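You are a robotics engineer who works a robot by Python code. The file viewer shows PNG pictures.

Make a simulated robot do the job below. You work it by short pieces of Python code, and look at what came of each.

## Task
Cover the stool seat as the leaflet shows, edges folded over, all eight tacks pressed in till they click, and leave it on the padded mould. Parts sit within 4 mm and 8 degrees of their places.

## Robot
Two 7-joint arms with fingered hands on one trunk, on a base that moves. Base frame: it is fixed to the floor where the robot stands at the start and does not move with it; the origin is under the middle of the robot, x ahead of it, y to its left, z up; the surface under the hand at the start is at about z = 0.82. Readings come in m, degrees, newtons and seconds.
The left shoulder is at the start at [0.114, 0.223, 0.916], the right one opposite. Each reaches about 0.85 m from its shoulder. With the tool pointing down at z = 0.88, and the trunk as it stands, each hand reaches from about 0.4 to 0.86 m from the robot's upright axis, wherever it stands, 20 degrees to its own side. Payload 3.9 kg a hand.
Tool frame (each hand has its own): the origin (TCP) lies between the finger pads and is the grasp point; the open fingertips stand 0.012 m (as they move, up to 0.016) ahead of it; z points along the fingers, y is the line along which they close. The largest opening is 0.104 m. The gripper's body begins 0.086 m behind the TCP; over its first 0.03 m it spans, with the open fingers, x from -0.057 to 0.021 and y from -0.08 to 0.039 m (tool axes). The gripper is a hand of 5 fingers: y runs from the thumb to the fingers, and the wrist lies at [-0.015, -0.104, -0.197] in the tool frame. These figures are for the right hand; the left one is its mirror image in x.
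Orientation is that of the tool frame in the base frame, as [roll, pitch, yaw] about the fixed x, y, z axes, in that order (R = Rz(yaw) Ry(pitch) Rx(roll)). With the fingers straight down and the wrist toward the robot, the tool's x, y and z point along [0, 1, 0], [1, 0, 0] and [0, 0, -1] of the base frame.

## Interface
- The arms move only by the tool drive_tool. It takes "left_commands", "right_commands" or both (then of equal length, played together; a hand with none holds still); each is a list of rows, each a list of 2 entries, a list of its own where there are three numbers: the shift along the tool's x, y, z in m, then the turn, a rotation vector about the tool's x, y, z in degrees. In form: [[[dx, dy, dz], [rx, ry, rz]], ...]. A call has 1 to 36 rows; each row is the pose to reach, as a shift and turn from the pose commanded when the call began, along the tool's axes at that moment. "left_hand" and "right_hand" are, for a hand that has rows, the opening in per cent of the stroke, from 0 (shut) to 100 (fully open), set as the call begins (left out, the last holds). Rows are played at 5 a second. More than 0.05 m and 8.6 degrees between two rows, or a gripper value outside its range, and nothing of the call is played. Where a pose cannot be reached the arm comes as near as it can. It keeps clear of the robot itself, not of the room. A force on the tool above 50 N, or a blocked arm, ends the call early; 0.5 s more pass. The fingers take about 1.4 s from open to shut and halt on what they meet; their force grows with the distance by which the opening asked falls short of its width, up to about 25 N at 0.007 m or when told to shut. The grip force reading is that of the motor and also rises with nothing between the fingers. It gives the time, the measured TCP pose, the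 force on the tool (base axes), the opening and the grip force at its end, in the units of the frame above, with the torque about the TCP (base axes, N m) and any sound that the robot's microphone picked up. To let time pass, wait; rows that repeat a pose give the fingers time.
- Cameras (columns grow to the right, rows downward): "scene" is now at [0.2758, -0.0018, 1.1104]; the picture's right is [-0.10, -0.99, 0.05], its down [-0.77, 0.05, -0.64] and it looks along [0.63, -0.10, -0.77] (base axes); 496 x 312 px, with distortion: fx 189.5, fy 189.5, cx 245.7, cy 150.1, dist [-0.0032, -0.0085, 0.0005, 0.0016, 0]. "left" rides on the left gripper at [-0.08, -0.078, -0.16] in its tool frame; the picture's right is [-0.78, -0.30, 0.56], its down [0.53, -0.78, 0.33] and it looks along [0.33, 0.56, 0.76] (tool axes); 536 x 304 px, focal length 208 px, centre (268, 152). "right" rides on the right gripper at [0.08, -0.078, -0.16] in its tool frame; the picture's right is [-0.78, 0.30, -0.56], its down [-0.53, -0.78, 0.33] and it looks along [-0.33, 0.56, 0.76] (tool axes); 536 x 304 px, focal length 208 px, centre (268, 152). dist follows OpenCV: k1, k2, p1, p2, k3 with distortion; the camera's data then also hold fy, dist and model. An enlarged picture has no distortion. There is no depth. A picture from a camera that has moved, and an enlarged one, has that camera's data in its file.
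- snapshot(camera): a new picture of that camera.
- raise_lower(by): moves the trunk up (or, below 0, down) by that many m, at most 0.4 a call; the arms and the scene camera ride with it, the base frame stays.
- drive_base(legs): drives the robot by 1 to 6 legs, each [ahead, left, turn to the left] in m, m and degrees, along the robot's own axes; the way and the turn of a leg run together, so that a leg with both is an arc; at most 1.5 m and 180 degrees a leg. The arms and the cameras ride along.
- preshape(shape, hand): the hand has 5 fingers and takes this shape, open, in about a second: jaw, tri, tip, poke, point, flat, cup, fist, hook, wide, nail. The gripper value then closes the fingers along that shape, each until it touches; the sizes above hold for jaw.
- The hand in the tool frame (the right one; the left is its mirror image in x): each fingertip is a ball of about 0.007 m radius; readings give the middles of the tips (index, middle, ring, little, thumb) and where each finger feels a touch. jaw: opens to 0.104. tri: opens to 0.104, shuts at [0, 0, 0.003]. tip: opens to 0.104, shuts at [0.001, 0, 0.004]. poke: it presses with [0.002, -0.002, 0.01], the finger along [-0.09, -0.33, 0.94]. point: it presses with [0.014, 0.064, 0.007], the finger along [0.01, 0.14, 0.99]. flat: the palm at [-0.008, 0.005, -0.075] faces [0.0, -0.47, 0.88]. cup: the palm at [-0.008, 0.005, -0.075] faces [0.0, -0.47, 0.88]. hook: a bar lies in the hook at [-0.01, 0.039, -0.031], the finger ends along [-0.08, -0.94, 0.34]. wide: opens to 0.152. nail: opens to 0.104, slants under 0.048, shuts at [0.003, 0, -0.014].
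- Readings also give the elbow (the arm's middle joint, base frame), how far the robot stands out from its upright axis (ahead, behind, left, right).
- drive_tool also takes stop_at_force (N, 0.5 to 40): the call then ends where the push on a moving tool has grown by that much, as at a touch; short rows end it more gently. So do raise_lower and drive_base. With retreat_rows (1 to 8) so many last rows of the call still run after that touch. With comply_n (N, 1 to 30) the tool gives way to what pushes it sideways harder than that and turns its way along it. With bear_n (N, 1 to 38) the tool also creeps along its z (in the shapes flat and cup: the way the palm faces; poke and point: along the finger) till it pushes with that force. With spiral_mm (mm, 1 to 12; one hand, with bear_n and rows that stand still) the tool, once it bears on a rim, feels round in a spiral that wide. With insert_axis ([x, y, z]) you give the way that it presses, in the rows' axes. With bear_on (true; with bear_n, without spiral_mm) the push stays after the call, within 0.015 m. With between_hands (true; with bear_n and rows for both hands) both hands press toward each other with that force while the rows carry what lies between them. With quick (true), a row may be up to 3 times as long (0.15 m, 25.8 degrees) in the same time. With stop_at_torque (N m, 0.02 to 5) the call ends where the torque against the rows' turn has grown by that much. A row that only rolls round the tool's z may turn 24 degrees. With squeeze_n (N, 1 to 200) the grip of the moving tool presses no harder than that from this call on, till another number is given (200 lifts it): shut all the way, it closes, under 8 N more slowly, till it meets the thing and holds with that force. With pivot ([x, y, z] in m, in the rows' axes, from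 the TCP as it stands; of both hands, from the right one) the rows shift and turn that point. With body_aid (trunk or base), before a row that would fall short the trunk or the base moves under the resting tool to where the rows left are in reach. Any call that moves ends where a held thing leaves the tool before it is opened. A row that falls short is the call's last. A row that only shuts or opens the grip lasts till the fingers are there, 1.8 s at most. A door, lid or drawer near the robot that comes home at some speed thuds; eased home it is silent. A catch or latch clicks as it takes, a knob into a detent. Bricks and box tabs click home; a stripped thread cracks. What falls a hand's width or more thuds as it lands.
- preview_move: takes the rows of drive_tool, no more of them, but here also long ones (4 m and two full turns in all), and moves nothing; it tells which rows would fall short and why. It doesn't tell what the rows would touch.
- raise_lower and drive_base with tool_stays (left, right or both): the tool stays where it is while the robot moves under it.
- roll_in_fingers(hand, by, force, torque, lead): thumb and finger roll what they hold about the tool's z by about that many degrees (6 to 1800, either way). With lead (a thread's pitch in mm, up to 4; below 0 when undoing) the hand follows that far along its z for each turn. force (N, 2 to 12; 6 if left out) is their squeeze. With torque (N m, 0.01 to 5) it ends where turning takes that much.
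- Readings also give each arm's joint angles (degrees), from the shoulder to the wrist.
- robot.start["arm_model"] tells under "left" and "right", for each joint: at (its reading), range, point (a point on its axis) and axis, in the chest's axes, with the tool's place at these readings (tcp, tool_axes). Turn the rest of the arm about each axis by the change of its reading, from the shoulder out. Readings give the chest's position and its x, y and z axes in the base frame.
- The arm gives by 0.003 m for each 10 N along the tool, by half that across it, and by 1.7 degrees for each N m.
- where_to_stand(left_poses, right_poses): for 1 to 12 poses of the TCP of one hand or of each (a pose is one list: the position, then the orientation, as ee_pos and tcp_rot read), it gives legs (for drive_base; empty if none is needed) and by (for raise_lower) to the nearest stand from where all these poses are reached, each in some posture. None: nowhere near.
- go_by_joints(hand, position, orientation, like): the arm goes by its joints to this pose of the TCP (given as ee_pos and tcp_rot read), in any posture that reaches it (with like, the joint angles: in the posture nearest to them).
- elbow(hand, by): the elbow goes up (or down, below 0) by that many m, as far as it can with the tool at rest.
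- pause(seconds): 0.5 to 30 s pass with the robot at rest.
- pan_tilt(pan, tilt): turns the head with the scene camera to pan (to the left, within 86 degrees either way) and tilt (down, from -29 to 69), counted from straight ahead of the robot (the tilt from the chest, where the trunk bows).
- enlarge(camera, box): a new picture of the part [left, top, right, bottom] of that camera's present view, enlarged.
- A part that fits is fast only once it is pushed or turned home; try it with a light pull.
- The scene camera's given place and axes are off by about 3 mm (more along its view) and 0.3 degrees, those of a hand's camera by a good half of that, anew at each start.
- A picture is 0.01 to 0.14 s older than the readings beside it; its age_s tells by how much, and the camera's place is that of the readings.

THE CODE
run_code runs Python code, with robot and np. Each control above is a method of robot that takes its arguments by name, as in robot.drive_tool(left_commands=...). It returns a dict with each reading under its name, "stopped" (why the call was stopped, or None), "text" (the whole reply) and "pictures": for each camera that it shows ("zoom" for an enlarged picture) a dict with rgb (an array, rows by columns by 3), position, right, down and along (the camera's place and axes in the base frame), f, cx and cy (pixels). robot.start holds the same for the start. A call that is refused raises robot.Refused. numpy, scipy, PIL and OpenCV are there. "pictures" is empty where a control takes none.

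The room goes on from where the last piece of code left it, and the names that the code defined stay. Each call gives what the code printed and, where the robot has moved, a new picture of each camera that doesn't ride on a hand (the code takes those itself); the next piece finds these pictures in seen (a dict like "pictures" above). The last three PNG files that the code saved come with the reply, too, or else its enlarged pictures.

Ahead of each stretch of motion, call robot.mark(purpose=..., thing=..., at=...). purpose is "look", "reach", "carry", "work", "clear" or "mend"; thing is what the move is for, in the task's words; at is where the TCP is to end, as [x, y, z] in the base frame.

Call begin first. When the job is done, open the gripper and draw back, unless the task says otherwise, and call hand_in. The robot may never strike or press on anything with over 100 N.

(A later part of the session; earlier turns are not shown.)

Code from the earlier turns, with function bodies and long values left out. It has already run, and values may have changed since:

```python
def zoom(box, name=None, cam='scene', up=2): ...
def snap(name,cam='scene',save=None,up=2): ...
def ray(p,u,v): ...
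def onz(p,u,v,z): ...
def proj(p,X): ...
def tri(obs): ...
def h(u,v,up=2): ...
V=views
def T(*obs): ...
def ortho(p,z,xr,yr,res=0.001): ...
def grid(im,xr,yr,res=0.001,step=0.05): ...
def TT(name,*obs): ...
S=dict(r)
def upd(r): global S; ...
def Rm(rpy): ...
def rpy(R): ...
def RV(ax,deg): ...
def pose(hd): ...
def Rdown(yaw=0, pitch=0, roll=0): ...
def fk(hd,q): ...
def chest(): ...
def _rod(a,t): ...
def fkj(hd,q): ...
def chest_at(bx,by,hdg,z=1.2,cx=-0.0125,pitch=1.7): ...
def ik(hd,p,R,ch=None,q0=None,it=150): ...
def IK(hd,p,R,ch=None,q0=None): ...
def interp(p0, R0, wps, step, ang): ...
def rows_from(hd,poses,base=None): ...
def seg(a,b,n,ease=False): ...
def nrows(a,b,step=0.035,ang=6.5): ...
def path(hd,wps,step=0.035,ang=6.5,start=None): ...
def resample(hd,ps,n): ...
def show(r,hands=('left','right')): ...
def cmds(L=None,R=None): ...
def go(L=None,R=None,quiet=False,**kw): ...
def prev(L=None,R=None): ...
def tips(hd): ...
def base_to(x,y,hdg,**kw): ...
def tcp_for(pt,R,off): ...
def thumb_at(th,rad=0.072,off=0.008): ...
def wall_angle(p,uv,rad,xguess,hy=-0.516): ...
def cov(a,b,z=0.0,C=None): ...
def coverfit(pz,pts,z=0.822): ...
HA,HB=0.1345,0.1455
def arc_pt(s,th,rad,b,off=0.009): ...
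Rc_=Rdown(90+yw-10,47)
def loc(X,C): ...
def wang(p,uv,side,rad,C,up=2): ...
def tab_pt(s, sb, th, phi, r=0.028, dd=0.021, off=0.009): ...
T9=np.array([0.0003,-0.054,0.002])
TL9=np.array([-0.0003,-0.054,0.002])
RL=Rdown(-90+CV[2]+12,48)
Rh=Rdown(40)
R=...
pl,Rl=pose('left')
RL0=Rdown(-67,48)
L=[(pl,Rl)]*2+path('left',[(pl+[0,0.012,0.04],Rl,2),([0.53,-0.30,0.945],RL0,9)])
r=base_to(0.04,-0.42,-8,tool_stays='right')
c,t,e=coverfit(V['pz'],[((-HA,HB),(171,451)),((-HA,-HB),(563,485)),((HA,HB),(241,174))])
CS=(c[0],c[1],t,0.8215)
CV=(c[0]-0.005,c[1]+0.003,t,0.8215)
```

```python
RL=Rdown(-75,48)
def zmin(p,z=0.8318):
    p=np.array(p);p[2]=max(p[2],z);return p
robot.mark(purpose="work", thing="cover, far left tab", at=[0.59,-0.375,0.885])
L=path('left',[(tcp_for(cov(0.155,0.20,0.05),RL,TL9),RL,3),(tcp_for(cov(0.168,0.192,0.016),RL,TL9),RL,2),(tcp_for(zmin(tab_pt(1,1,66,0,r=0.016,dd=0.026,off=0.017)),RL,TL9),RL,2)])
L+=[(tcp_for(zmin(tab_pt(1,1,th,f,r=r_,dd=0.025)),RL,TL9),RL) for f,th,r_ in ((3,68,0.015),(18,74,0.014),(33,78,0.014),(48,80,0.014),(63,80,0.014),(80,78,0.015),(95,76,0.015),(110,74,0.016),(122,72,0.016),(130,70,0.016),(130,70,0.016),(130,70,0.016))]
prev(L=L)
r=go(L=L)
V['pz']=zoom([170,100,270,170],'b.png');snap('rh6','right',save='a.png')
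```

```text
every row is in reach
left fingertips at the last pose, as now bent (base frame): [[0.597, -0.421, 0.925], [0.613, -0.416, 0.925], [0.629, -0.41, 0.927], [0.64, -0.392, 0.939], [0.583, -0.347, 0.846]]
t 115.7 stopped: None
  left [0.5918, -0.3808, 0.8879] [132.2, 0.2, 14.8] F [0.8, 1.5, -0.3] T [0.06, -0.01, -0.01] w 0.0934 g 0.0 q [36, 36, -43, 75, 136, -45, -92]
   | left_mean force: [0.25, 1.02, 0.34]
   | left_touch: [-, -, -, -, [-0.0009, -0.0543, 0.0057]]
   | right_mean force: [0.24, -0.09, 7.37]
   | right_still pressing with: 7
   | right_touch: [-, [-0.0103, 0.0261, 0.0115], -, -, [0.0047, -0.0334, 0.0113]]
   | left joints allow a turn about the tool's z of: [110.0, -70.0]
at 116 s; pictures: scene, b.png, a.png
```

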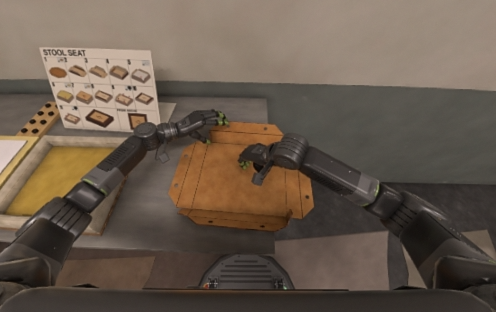

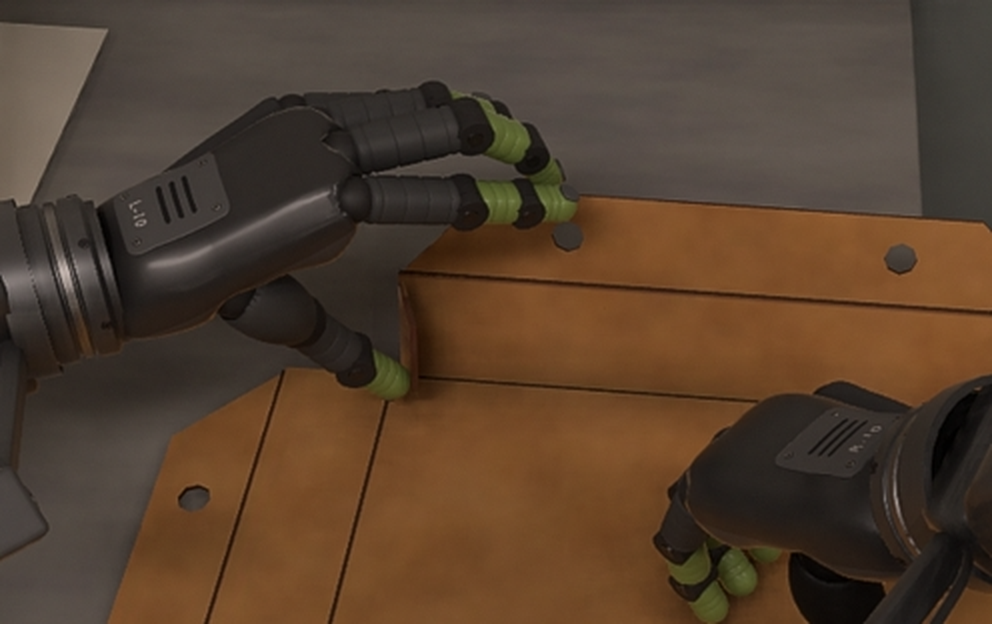

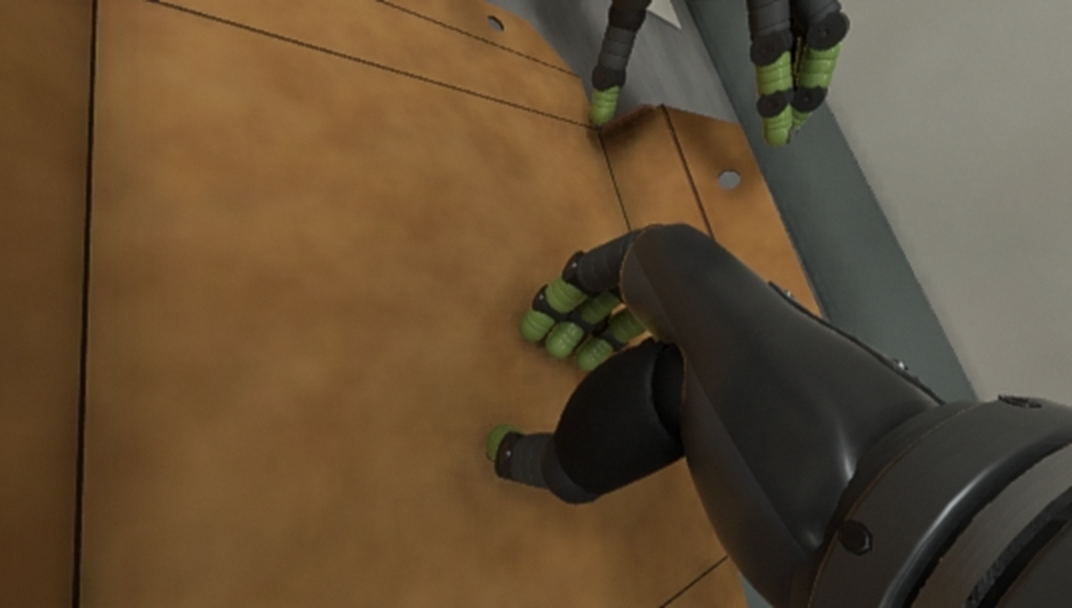

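```python
L=[(tcp_for(zmin(tab_pt(1,1,68,f,r=0.017,dd=d_)),RL,TL9),RL) for f,d_ in ((143,0.026),(143,0.026),(115,0.025),(88,0.026))]
L+=path('left',[(tcp_for(cov(0.105,0.18,0.032),RL,TL9),RL,2),(tcp_for(cov(-0.06,0.2,0.035),RL,TL9),RL),(tcp_for(cov(-0.15,0.203,0.028),RL,TL9),RL),(tcp_for(cov(-0.172,0.195,0.014),RL,TL9),RL,1),(tcp_for(cov(-0.166,0.17,0.0112),RL,TL9),RL,2)],step=0.04,start=L[-1])
robot.mark(purpose="reach", thing="cover, near left tab", at=[0.33,-0.29,0.87])
prev(L=L)
r=go(L=L)
snap('lh6','left',save='c.png')
robot.mark(purpose="work", thing="cover, near left tab", at=[0.36,-0.33,0.887])
L=[(tcp_for(cov(-0.152,0.169,0.0105),RL,TL9),RL)]+[(tcp_for(zmin(tab_pt(-1,1,th,f,r=r_,dd=0.0255)),RL,TL9),RL) for f,th,r_ in ((5,60,0.016),(18,64,0.014),(33,66,0.013),(48,66,0.013),(63,66,0.013),(80,64,0.014),(95,61,0.014),(110,58,0.015),(122,55,0.015),(133,53,0.015),(133,53,0.015),(133,53,0.015))]
r=go(L=L)
V['pz']=zoom([170,100,370,250],'b.png');snap('lh7','left',save='a.png')
```

```text
every row is in reach
left fingertips at the last pose, as now bent (base frame): [[0.331, -0.323, 0.911], [0.347, -0.319, 0.911], [0.363, -0.312, 0.913], [0.374, -0.295, 0.924], [0.316, -0.248, 0.83]]
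t 120.0 stopped: None
  left [0.3271, -0.2848, 0.8729] [132.1, -0.3, 15.3] F [-0.9, 0.1, 0.3] T [0.01, 0.06, -0.02] w 0.0936 g 0.1 q [-32, 50, -2, 120, 137, -43, -105]
   | right_still pressing with: 7
   | right_touch: [[0.0102, 0.0292, 0.012], -, -, -, [0.0046, -0.0328, 0.0119]]
   | left joints allow a turn about the tool's z of: [180.0, -80.0]
t 123.1 stopped: None
  left [0.357, -0.329, 0.8907] [131.7, 0.0, 14.9] F [0.9, 0.5, 0.6] T [0.03, -0.03, -0.02] w 0.0955 g 0.1 q [-18, 52, -14, 120, 131, -35, -95]
   | left_mean force: [0.22, 0.94, 0.24]
   | left_touch: [-, -, -, -, [-0.0063, -0.0541, 0.0084]]
   | right_mean force: [1.0, -0.38, 7.15]
   | right_still pressing with: 7
   | right_touch: [[0.0098, 0.0294, 0.0116], [-0.0082, 0.0264, 0.0123], -, -, [0.0044, -0.0339, 0.0119]]
   | left joints allow a turn about the tool's z of: [200.0, -80.0]
at 123 s; pictures: scene, c.png, b.png, a.png
```

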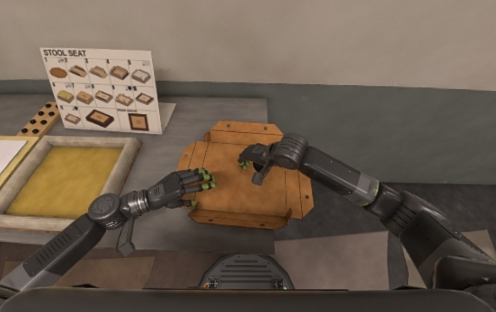

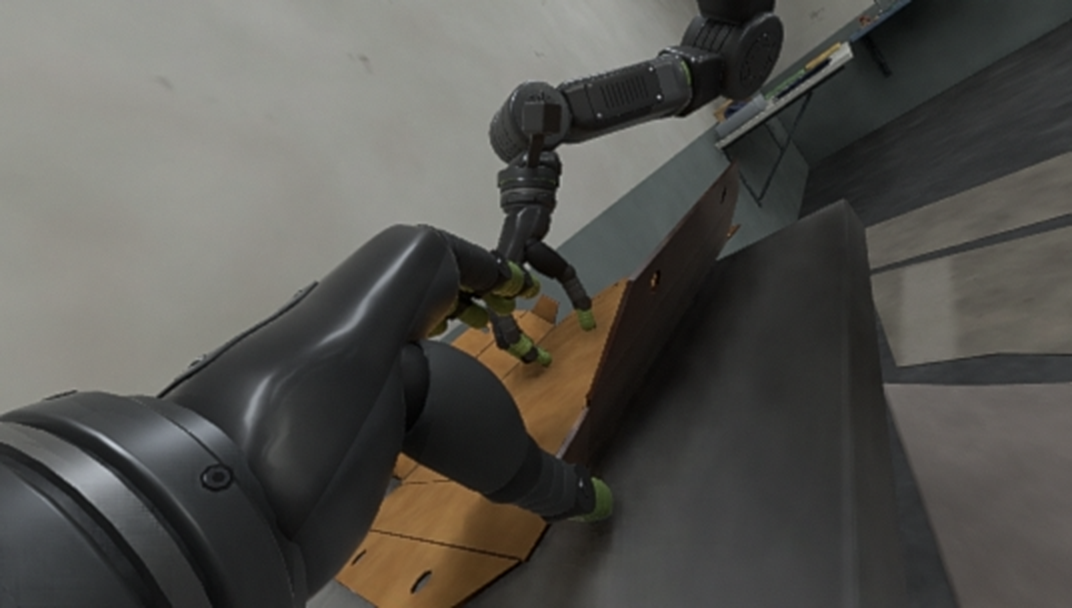

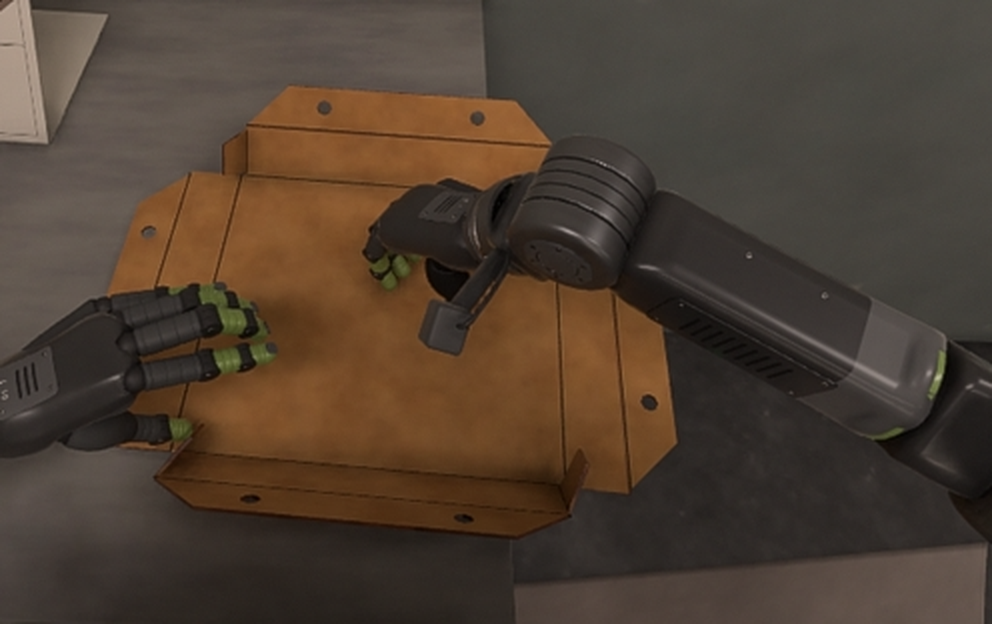

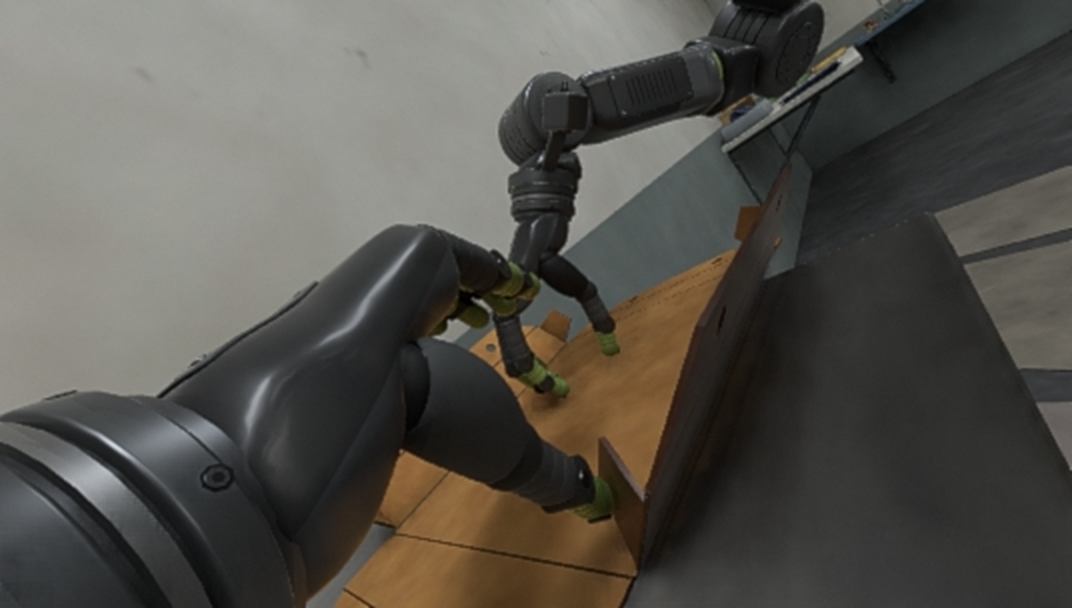

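```python
yw=CV[2];RG=Rdown(yw)
gl=cov(-0.150,0.035,0.135);gr=cov(0.142,-0.035,0.135)
bt=cov(-0.51,0.0);bt=(bt[0],bt[1],-10)
print(bt)
ch=chest_at(*bt,z=1.203,cx=-0.02)
for dz in (0,-0.09,0.03):
    print(IK('left',gl+[0,0,dz],RG,ch));print(IK('right',gr+[0,0,dz],RG,ch,q0=S['right_joint angles']))
bx,by,bh=S['robot x, y, heading']
def before(p,R):
    Q=RV([0,0,1],bh-bt[2]);return np.array([bx,by,0])+Q@(np.array(p)-np.array([bt[0],bt[1],0])),Q@R
pl2=before(gl,RG);pr2=before(gr,RG);print(pl2[0],pr2[0])
L=[(tcp_for(zmin(tab_pt(-1,1,55,f,r=0.016,dd=0.026)),RL,TL9),RL) for f in (112,90)]
L+=path('left',[(tcp_for(cov(-0.09,0.17,0.05),RL,TL9),RL,2),(cov(-0.07,0.10,0.14),Rdown(-50,28),5),(pl2[0],pl2[1],8)],start=L[-1])
pr,Rr=pose('right')
R=path('right',[(pr+[0,0,0.03],Rr,2),(pr+[0.06,-0.02,0.125],Rdown(22),5),(pr2[0],pr2[1],10)])
prev(L,R)
```

```text
(np.float64(-0.05617130908457729), np.float64(-0.34004617330589654), -10)
err 0.000 m 16 q[90, 21, -102, 128, 49, -90, 107] el[0.32, -0.07, 1.21] wr[0.2, -0.35, 1.15]
err 0.000 m 38 q[73, 15, -72, 65, 42, -73, 52] el[0.22, -0.68, 1.12] wr[0.47, -0.51, 1.15]
err 0.000 m 20 q[61, 23, -93, 122, 25, -95, 94] el[0.29, -0.06, 1.07] wr[0.2, -0.35, 1.06]
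err 0.000 m 35 q[62, 12, -66, 59, 31, -66, 50] el[0.2, -0.66, 1.06] wr[0.47, -0.51, 1.06]
err 0.000 m 15 q[97, 21, -102, 129, 55, -88, 108] el[0.32, -0.07, 1.25] wr[0.2, -0.35, 1.18]
err 0.000 m 38 q[77, 15, -74, 66, 46, -74, 53] el[0.22, -0.68, 1.15] wr[0.47, -0.51, 1.18]
[ 0.3996 -0.4552  0.9565] [ 0.6729 -0.5796  0.9565]
left hand would fall short: row 10, 11, 12, 13, 14, 15, 16, 17 (row 10: joint 4 at its end (1 is at the shoulder); short by 0.014 m and 6.0 degrees; another posture of the arm reaches the last pose; with body_aid the robot looks for a place from which the rows are in reach)
left fingertips at the last pose, as now bent (base frame): [[0.452, -0.472, 0.952], [0.456, -0.455, 0.952], [0.459, -0.438, 0.955], [0.461, -0.423, 0.973], [0.347, -0.446, 0.953]]
right fingertips at the last pose, as now bent (base frame): [[0.698, -0.579, 0.95], [0.695, -0.596, 0.95], [0.693, -0.612, 0.954], [0.692, -0.628, 0.966], [0.641, -0.574, 0.951]]
at 123 s; pictures: scene
```

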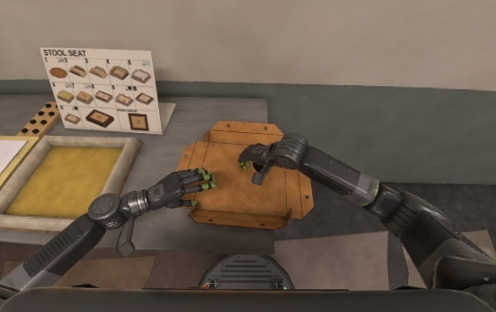

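```python
for back,lat in ((0.55,0.0),(0.55,-0.04),(0.57,-0.03)):
    bt=cov(-back,lat);bt=(bt[0],bt[1],-10)
    ch=chest_at(*bt,z=1.203,cx=-0.02)
    print(back,lat,bt)
    print(IK('left',gl+[0,0,-0.09],RG,ch));print(IK('right',gr+[0,0,-0.09],RG,ch,q0=S['right_joint angles']))
    pl2=before(gl,RG);pr2=before(gr,RG)
    L=[(tcp_for(zmin(tab_pt(-1,1,55,f,r=0.016,dd=0.026)),RL,TL9),RL) for f in (112,90)]
    L+=path('left',[(tcp_for(cov(-0.09,0.17,0.05),RL,TL9),RL,2),(cov(-0.04,0.11,0.14),Rdown(-50,28),5),(pl2[0],pl2[1],8)],start=L[-1])
    R=path('right',[(pr+[0,0,0.03],Rr,2),(pr+[0.07,-0.02,0.125],Rdown(22),5),(pr2[0],pr2[1],10)])
    prev(L,R)
```

```text
0.55 0.0 (np.float64(-0.09519393113002544), np.float64(-0.3312578305327619), -10)
err 0.000 m 25 q[61, 23, -89, 116, 27, -90, 88] el[0.25, -0.05, 1.07] wr[0.2, -0.35, 1.06]
err 0.000 m 27 q[66, 4, -65, 41, 34, -59, 42] el[0.18, -0.61, 1.09] wr[0.47, -0.51, 1.06]
every row is in reach
left fingertips at the last pose, as now bent (base frame): [[0.492, -0.479, 0.952], [0.495, -0.463, 0.952], [0.498, -0.446, 0.955], [0.5, -0.431, 0.973], [0.387, -0.454, 0.953]]
right fingertips at the last pose, as now bent (base frame): [[0.738, -0.587, 0.95], [0.734, -0.604, 0.95], [0.732, -0.619, 0.954], [0.731, -0.635, 0.967], [0.68, -0.582, 0.951]]
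0.55 -0.04 (np.float64(-0.10398227390316), np.float64(-0.3702804525782101), -10)
err 0.000 m 25 q[58, 30, -86, 119, 25, -89, 84] el[0.22, -0.05, 1.06] wr[0.2, -0.35, 1.06]
err 0.000 m 20 q[68, -3, -68, 32, 35, -56, 44] el[0.18, -0.61, 1.1] wr[0.47, -0.51, 1.06]
every row is in reach
left fingertips at the last pose, as now bent (base frame): [[0.499, -0.44, 0.952], [0.503, -0.423, 0.952], [0.506, -0.407, 0.955], [0.508, -0.392, 0.973], [0.394, -0.415, 0.953]]
right fingertips at the last pose, as now bent (base frame): [[0.745, -0.548, 0.95], [0.742, -0.564, 0.95], [0.74, -0.58, 0.954], [0.739, -0.596, 0.966], [0.688, -0.543, 0.951]]
0.57 -0.03 (np.float64(-0.12129649923260039), np.float64(-0.35613062568028075), -10)
err 0.000 m 28 q[59, 28, -85, 115, 27, -87, 83] el[0.21, -0.04, 1.06] wr[0.2, -0.35, 1.06]
err 0.000 m  5 q[73, -12, -60, 7, 37, -46, 31] el[0.17, -0.54, 1.13] wr[0.47, -0.51, 1.06]
every row is in reach
left fingertips at the last pose, as now bent (base frame): [[0.517, -0.454, 0.951], [0.52, -0.437, 0.951], [0.524, -0.42, 0.955], [0.525, -0.406, 0.973], [0.412, -0.428, 0.953]]
right fingertips at the last pose, as now bent (base frame): [[0.763, -0.561, 0.95], [0.76, -0.578, 0.95], [0.758, -0.594, 0.954], [0.757, -0.61, 0.966], [0.706, -0.556, 0.951]]
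at 123 s; pictures: scene
```

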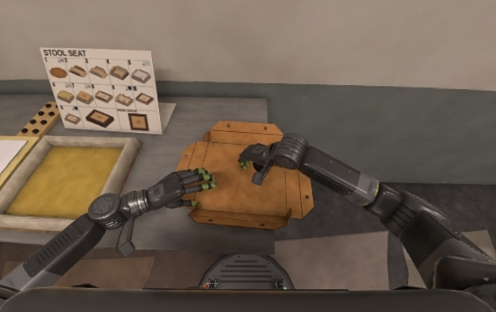

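```python
bt=cov(-0.547,0.0);bt=(bt[0],bt[1],-11)
pl2=before(gl,RG);pr2=before(gr,RG)
L=[(tcp_for(zmin(tab_pt(-1,1,55,f,r=0.016,dd=0.026)),RL,TL9),RL) for f in (112,90)]
L+=path('left',[(tcp_for(cov(-0.09,0.17,0.05),RL,TL9),RL,2),(cov(-0.04,0.11,0.14),Rdown(-50,28),5),(pl2[0],pl2[1],8)],start=L[-1])
R=path('right',[(pr+[0,0,0.03],Rr,2),(pr+[0.07,-0.02,0.125],Rdown(22),5),(pr2[0],pr2[1],10)])
robot.mark(purpose="reach", thing="cover, near and far sides", at=cov(-0.14,0.035,0.045).round(3).tolist())
prev(L,R)
r=go(L,R,left_hand=85,right_hand=85)
r=base_to(*bt);show(r)
V['pz']=zoom([170,90,340,215],'b.png');snap('lh7','left',save='a.png');snap('rh7','right',save='c.png')
```

```text
every row is in reach
left fingertips at the last pose, as now bent (base frame): [[0.49, -0.471, 0.952], [0.493, -0.454, 0.952], [0.496, -0.437, 0.955], [0.497, -0.423, 0.973], [0.384, -0.447, 0.953]]
right fingertips at the last pose, as now bent (base frame): [[0.737, -0.574, 0.95], [0.734, -0.591, 0.95], [0.733, -0.607, 0.954], [0.732, -0.623, 0.966], [0.68, -0.57, 0.951]]
t 128.7 stopped: None
  left [0.4379, -0.4572, 0.9552] [-179.9, 0.1, 80.0] F [0.3, -0.2, 0.0] T [0.0, 0.03, 0.01] w 0.0858 g 0.1 q [49, 13, -59, 122, 18, -114, 64]
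  right [0.7093, -0.5771, 0.955] [179.8, 0.3, 80.4] F [-0.4, 0.5, -0.3] T [0.01, -0.01, 0.0] w 0.0898 g 0.0 q [69, 6, -49, 55, 26, -74, 37]
   | left joints allow a turn about the tool's z of: [210.0, -80.0]
   | right joints allow a turn about the tool's z of: [40.0, -60.0]
base [-0.0928, -0.3252, -10.8] None
t 130.8 stopped: None
  left [0.3046, -0.3872, 0.9553] [-179.7, -0.1, 77.1] F [-0.5, -1.0, -0.8] T [0.03, 0.03, -0.03] w 0.0858 g 0.1 q [48, 14, -58, 122, 18, -114, 64]
  right [0.5691, -0.5192, 0.9528] [179.8, 0.1, 77.6] F [0.1, 0.5, 0.8] T [-0.02, 0.0, 0.02] w 0.0898 g 0.0 q [69, 5, -49, 53, 26, -74, 37]
at 131 s; pictures: scene, b.png, a.png, c.png
```

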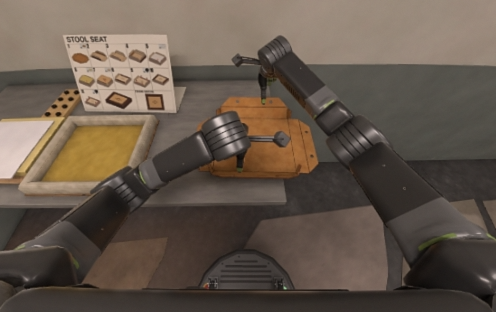

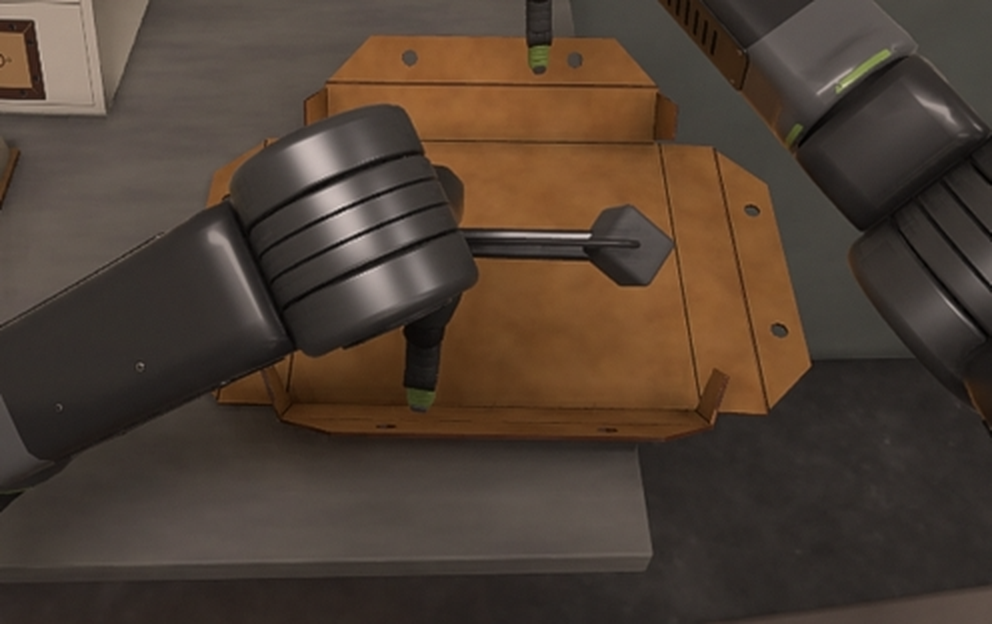

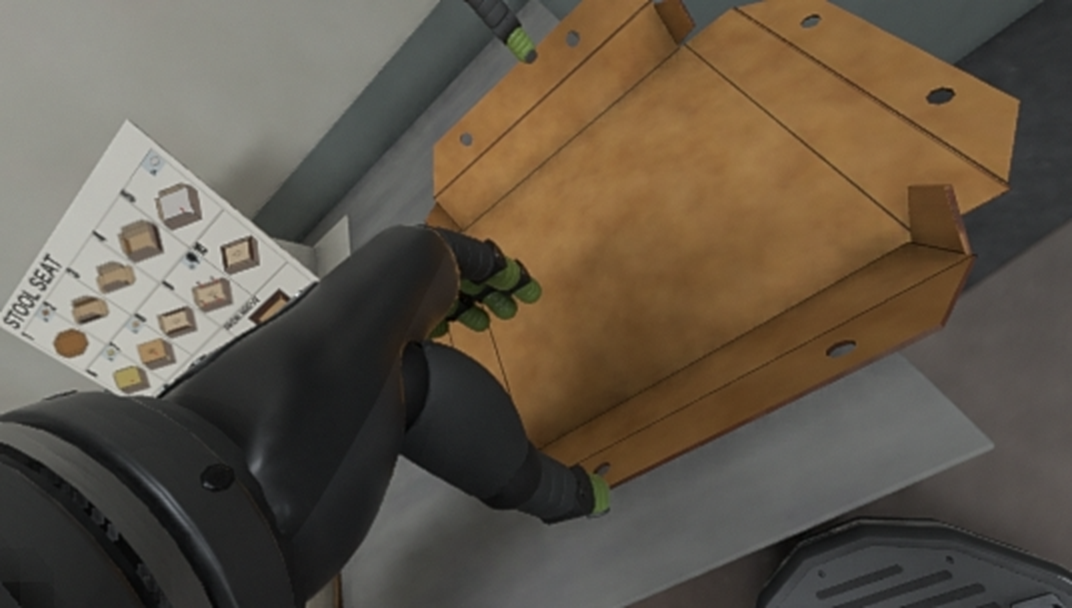

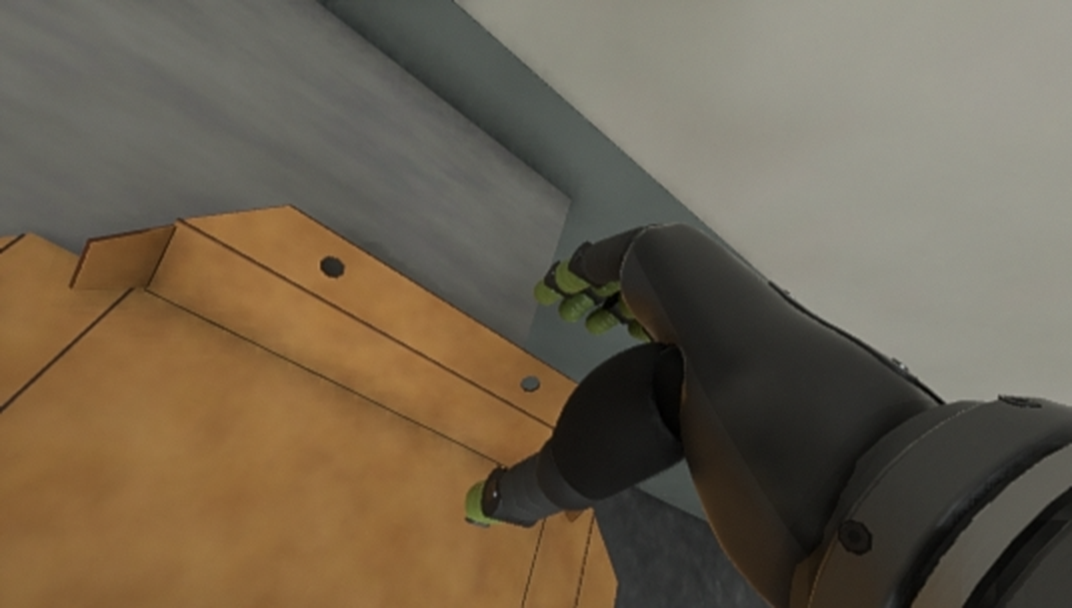

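```python
print(coverfit(V['pz'],[((-HA,HB),(289,402)),((-HA,-HB),(697,409)),((HA,-HB),(657,142))]))
print(coverfit(V['lh7'],[((-HA,-HB),(913,241)),((HA,-HB),(684,45))]))
print(onz(V['rh7'],*h(141,287),0.822),cov(HA,HB),onz(V['rh7'],*h(503,466),0.822))
print(CV)
print(wang(V['lh7'],(945,324),'N',0.089,CV),wang(V['rh7'],(291,205),'F',0.089,CV))
```

```text
(array([ 0.4473, -0.4634]), np.float64(-12.093840152211017), np.float64(0.0007411267349946016))
(array([ 0.4437, -0.463 ]), np.float64(-12.469362219631691), np.float64(0.0011936349853627348))
[ 0.5981 -0.3417  0.822 ] [ 0.6045 -0.3397  0.8215] [ 0.547  -0.5827  0.822 ]
(np.float64(0.4413671219948861), np.float64(-0.4520975436633627), np.float64(-12.691916451624135), 0.8215)
[(np.float64(53.5), [-0.1875, -0.115, 0.0716]), (np.float64(-72.7), [-0.161, -0.1628, -0.0849])] [(np.float64(59.9), [0.1791, 0.0989, 0.0771]), (np.float64(-1.3), [0.2234, 0.1187, -0.002])]
at 131 s; pictures: none, as the robot has not moved
```

```python
CV=(0.440,-0.459,-12.3,0.8215);RG=Rdown(CV[2])
L=path('left',[(cov(-0.154,0.035,0.10),RG,2),(cov(-0.153,0.035,0.044),RG,3)])
R=path('right',[(cov(0.146,-0.035,0.10),RG,2),(cov(0.146,-0.035,0.044),RG,3)])
prev(L,R)
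r=go(L,R)
L=path('left',[(cov(-0.136,0.035,0.045),RG,6),(cov(-0.136,0.035,0.045),RG,5)])
R=path('right',[(cov(0.138,-0.035,0.045),RG,6),(cov(0.138,-0.035,0.045),RG,5)])
r=go(L,R,left_hand=0,right_hand=0,squeeze_n=22)
print(r['left_fingertips'],r['right_fingertips'])
V['pz']=zoom([170,90,340,215],'b.png');snap('lh7','left',save='a.png');snap('rh7','right',save='c.png')
```

```text
every row is in reach
left fingertips at the last pose, as now bent (base frame): [[0.346, -0.408, 0.862], [0.349, -0.391, 0.862], [0.354, -0.376, 0.865], [0.357, -0.36, 0.882], [0.246, -0.381, 0.863]]
right fingertips at the last pose, as now bent (base frame): [[0.626, -0.529, 0.863], [0.622, -0.545, 0.863], [0.619, -0.561, 0.866], [0.617, -0.577, 0.883], [0.523, -0.512, 0.864]]
t 132.9 stopped: None
  left [0.2978, -0.3928, 0.8649] [179.7, 0.0, 77.9] F [-0.1, -0.5, 0.3] T [0.0, 0.0, -0.03] w 0.0858 g 0.1 q [40, 17, -65, 117, 8, -101, 67]
  right [0.576, -0.5253, 0.8672] [179.8, 0.1, 77.6] F [0.2, -0.4, -0.4] T [0.02, 0.01, 0.03] w 0.0898 g 0.0 q [64, 2, -50, 43, 23, -61, 36]
   | left joints allow a turn about the tool's z of: [200.0, -20.0]
   | right joints allow a turn about the tool's z of: [30.0, -40.0]
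t 135.5 stopped: None
  left [0.3127, -0.3953, 0.8674] [179.7, 0.1, 77.4] F [-0.4, 0.3, -0.4] T [0.0, 0.02, 0.01] w 0.0384 g 0.0 q [41, 17, -65, 115, 10, -99, 66]
  right [0.5655, -0.5209, 0.8659] [-179.6, -0.1, 77.7] F [0.3, -0.7, -0.6] T [-0.01, 0.02, 0.04] w 0.0224 g 0.1 q [63, 3, -50, 47, 23, -64, 37]
   | left_mean force: [-0.48, 0.13, 0.37]
   | left_touch: [-, -, -, -, [-0.001, -0.0373, -0.0334]]
   | right_mean force: [0.33, -0.03, 0.25]
   | right_touch: [-, -, [-0.027, 0.0095, -0.0007], -, -]
   | left joints allow a turn about the tool's z of: [190.0, -20.0]
   | right joints allow a turn about the tool's z of: [40.0, -50.0]
[[-0.0057, 0.0107, 0.0043], [0.0115, 0.0118, 0.0032], [0.027, 0.0143, 0.0013], [0.0431, 0.0428, -0.0116], [0.0005, -0.0452, 0.0031]] [[0.0064, 0.0144, 0.0049], [-0.011, 0.0187, 0.0034], [-0.0267, 0.0149, 0.0011], [-0.0426, 0.0501, -0.015], [-0.0004, -0.0225, 0.0031]]
at 136 s; pictures: scene, b.png, a.png, c.png
```

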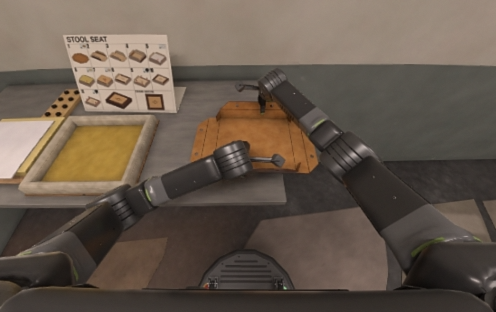

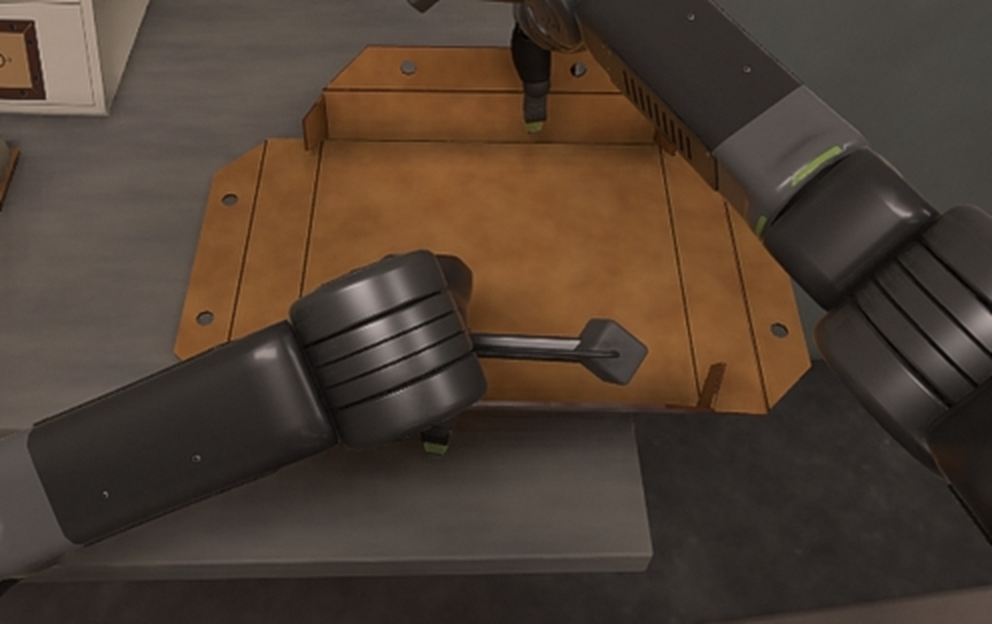

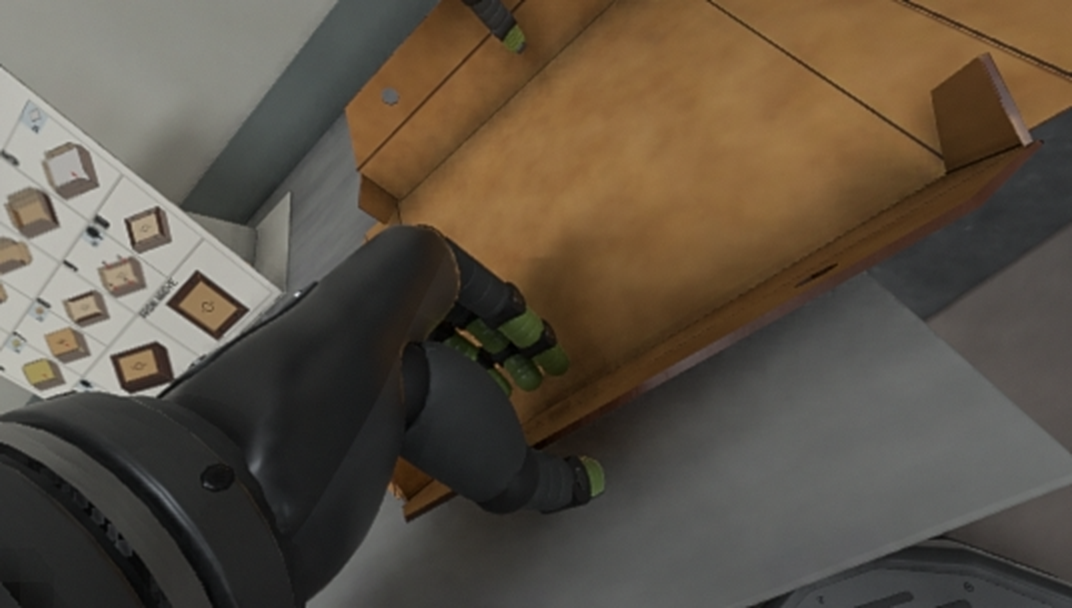

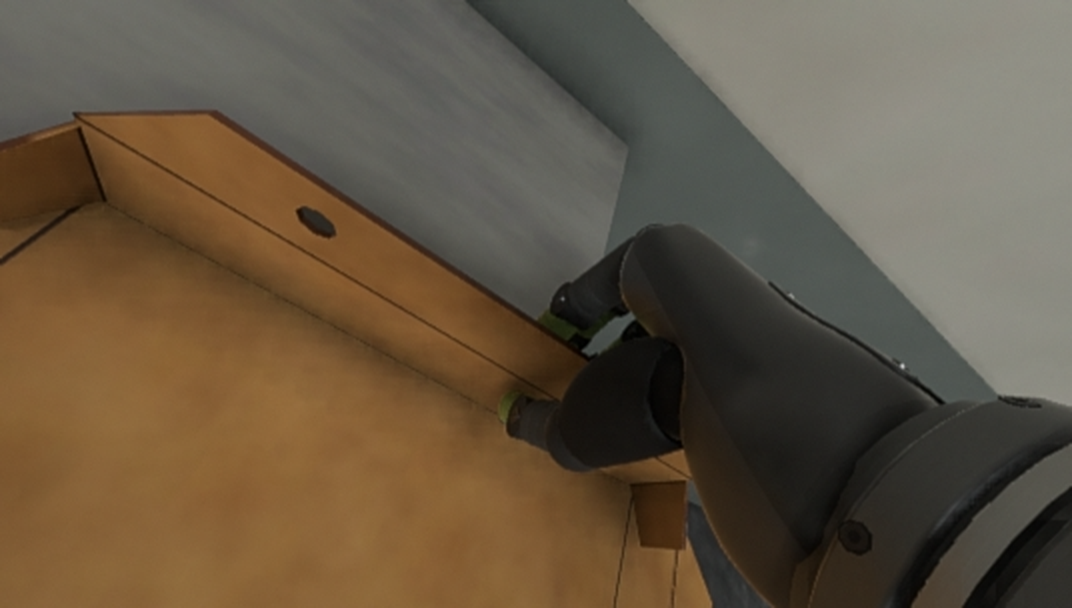

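```python
r=upd(robot.pause(seconds=1.0));show(r)
print(r['left_fingertips'],r['right_fingertips'])
snap('lh7','left',save='a.png');snap('rh7','right',save='c.png')
```

```text
t 138.1 stopped: None
  left [0.3144, -0.3953, 0.8677] [179.6, 0.2, 77.4] F [-0.2, -0.5, 3.0] T [-0.02, -0.1, -0.07] w 0.0019 g 21.9 q [42, 17, -65, 115, 10, -99, 66]
  right [0.5655, -0.5212, 0.8657] [-179.6, -0.1, 77.7] F [0.1, -0.3, 0.1] T [0.04, -0.01, 0.03] w 0.0053 g 22.2 q [63, 3, -50, 47, 23, -64, 37]
   | left_mean force: [-0.02, 0.39, 3.93]
   | left_touch: [[-0.0054, -0.0097, 0.0021], [0.0142, -0.0085, 0.0066], -, -, [-0.001, -0.014, 0.0001]]
   | right_mean force: [-0.14, -0.33, -0.11]
   | right_touch: [[0.0071, 0.0014, 0.0038], -, [-0.0275, 0.0029, -0.0016], -, [-0.0004, -0.0009, 0.0031]]
[[-0.0052, -0.0063, 0.001], [0.0106, -0.0052, 0.0024], [0.0276, -0.0001, -0.0005], [0.0434, 0.0412, -0.0121], [-0.0016, -0.0172, 0.002]] [[0.0067, 0.0064, 0.004], [-0.011, 0.008, 0.0014], [-0.0268, 0.0072, 0.0001], [-0.043, 0.0375, -0.0116], [-0.0002, -0.0063, 0.0024]]
at 138 s; pictures: scene, a.png, c.png
```

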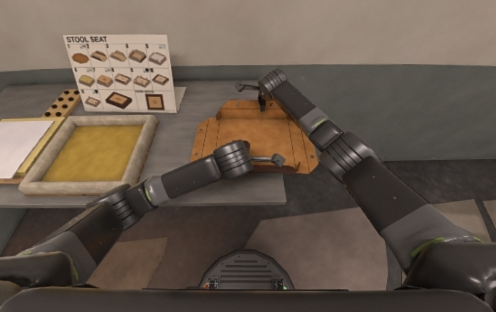

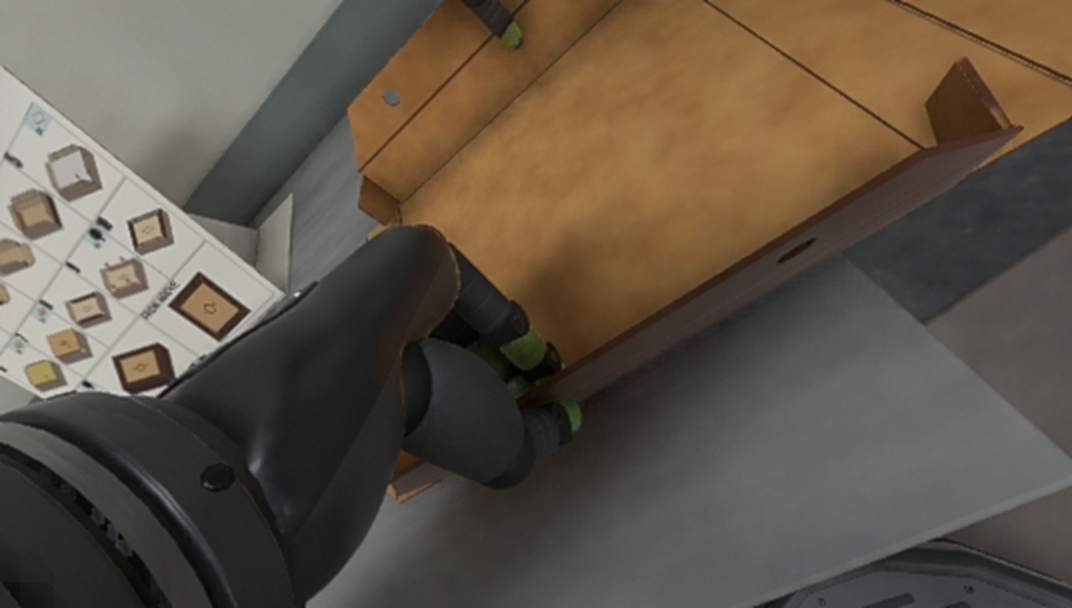

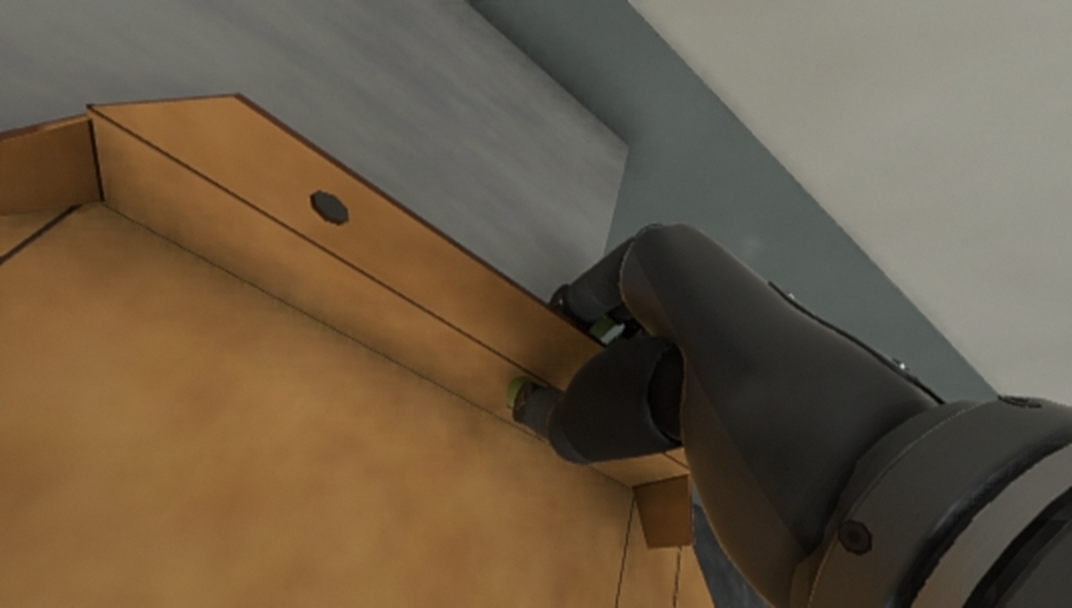

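```python
robot.mark(purpose="carry", thing="cover, to the padded mould", at=[0.385,0.175,0.955])
pl,Rl=pose('left');pr,Rr=pose('right');ua=RV([0,0,1],CV[2])@[1,0,0]
L=path('left',[(pl+0.006*ua+[0,0,0.012],Rl,2),(pl+0.010*ua+[0,0,0.088],Rl,5),(pl+0.010*ua+[0,0,0.088],Rl,3)])
R=path('right',[(pr-0.002*ua+[0,0,0.012],Rr,2),(pr-0.004*ua+[0,0,0.088],Rr,5),(pr-0.004*ua+[0,0,0.088],Rr,3)])
prev(L,R)
r=go(L,R)
V['pz']=zoom([170,80,340,205],'b.png');snap('lh7','left',save='a.png');snap('rh7','right',save='c.png')
```

```text
every row is in reach
left fingertips at the last pose, as now bent (base frame): [[0.317, -0.401, 0.954], [0.322, -0.385, 0.953], [0.33, -0.371, 0.955], [0.374, -0.364, 0.967], [0.307, -0.394, 0.953]]
right fingertips at the last pose, as now bent (base frame): [[0.57, -0.514, 0.95], [0.569, -0.533, 0.953], [0.564, -0.548, 0.954], [0.589, -0.57, 0.966], [0.556, -0.519, 0.952]]
t 140.3 stopped: None
  left [0.3228, -0.3972, 0.9551] [179.7, 0.1, 77.4] F [-1.2, 0.1, 0.5] T [-0.01, 0.03, 0.01] w 0.0004 g 22.0 q [50, 14, -58, 118, 19, -111, 63]
  right [0.5626, -0.5197, 0.9544] [-179.7, -0.2, 77.8] F [1.3, -0.3, -0.8] T [0.01, -0.05, 0.03] w 0.0061 g 22.2 q [68, 6, -48, 56, 26, -75, 37]
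   | left_mean force: [-0.88, 0.58, -0.21]
   | left_touch: [[-0.0054, -0.0109, 0.0011], [0.011, -0.0102, 0.0024], -, -, [-0.0019, -0.0127, 0.0001]]
   | right_mean force: [0.6, -0.53, -0.31]
   | right_touch: [[0.0039, 0.0022, 0.0033], -, [-0.0273, 0.0038, -0.0013], -, [0.0004, -0.0009, 0.0011]]
   | left joints allow a turn about the tool's z of: [180.0, -10.0]
   | right joints allow a turn about the tool's z of: [50.0, -60.0]
at 140 s; pictures: scene, b.png, a.png, c.png
```

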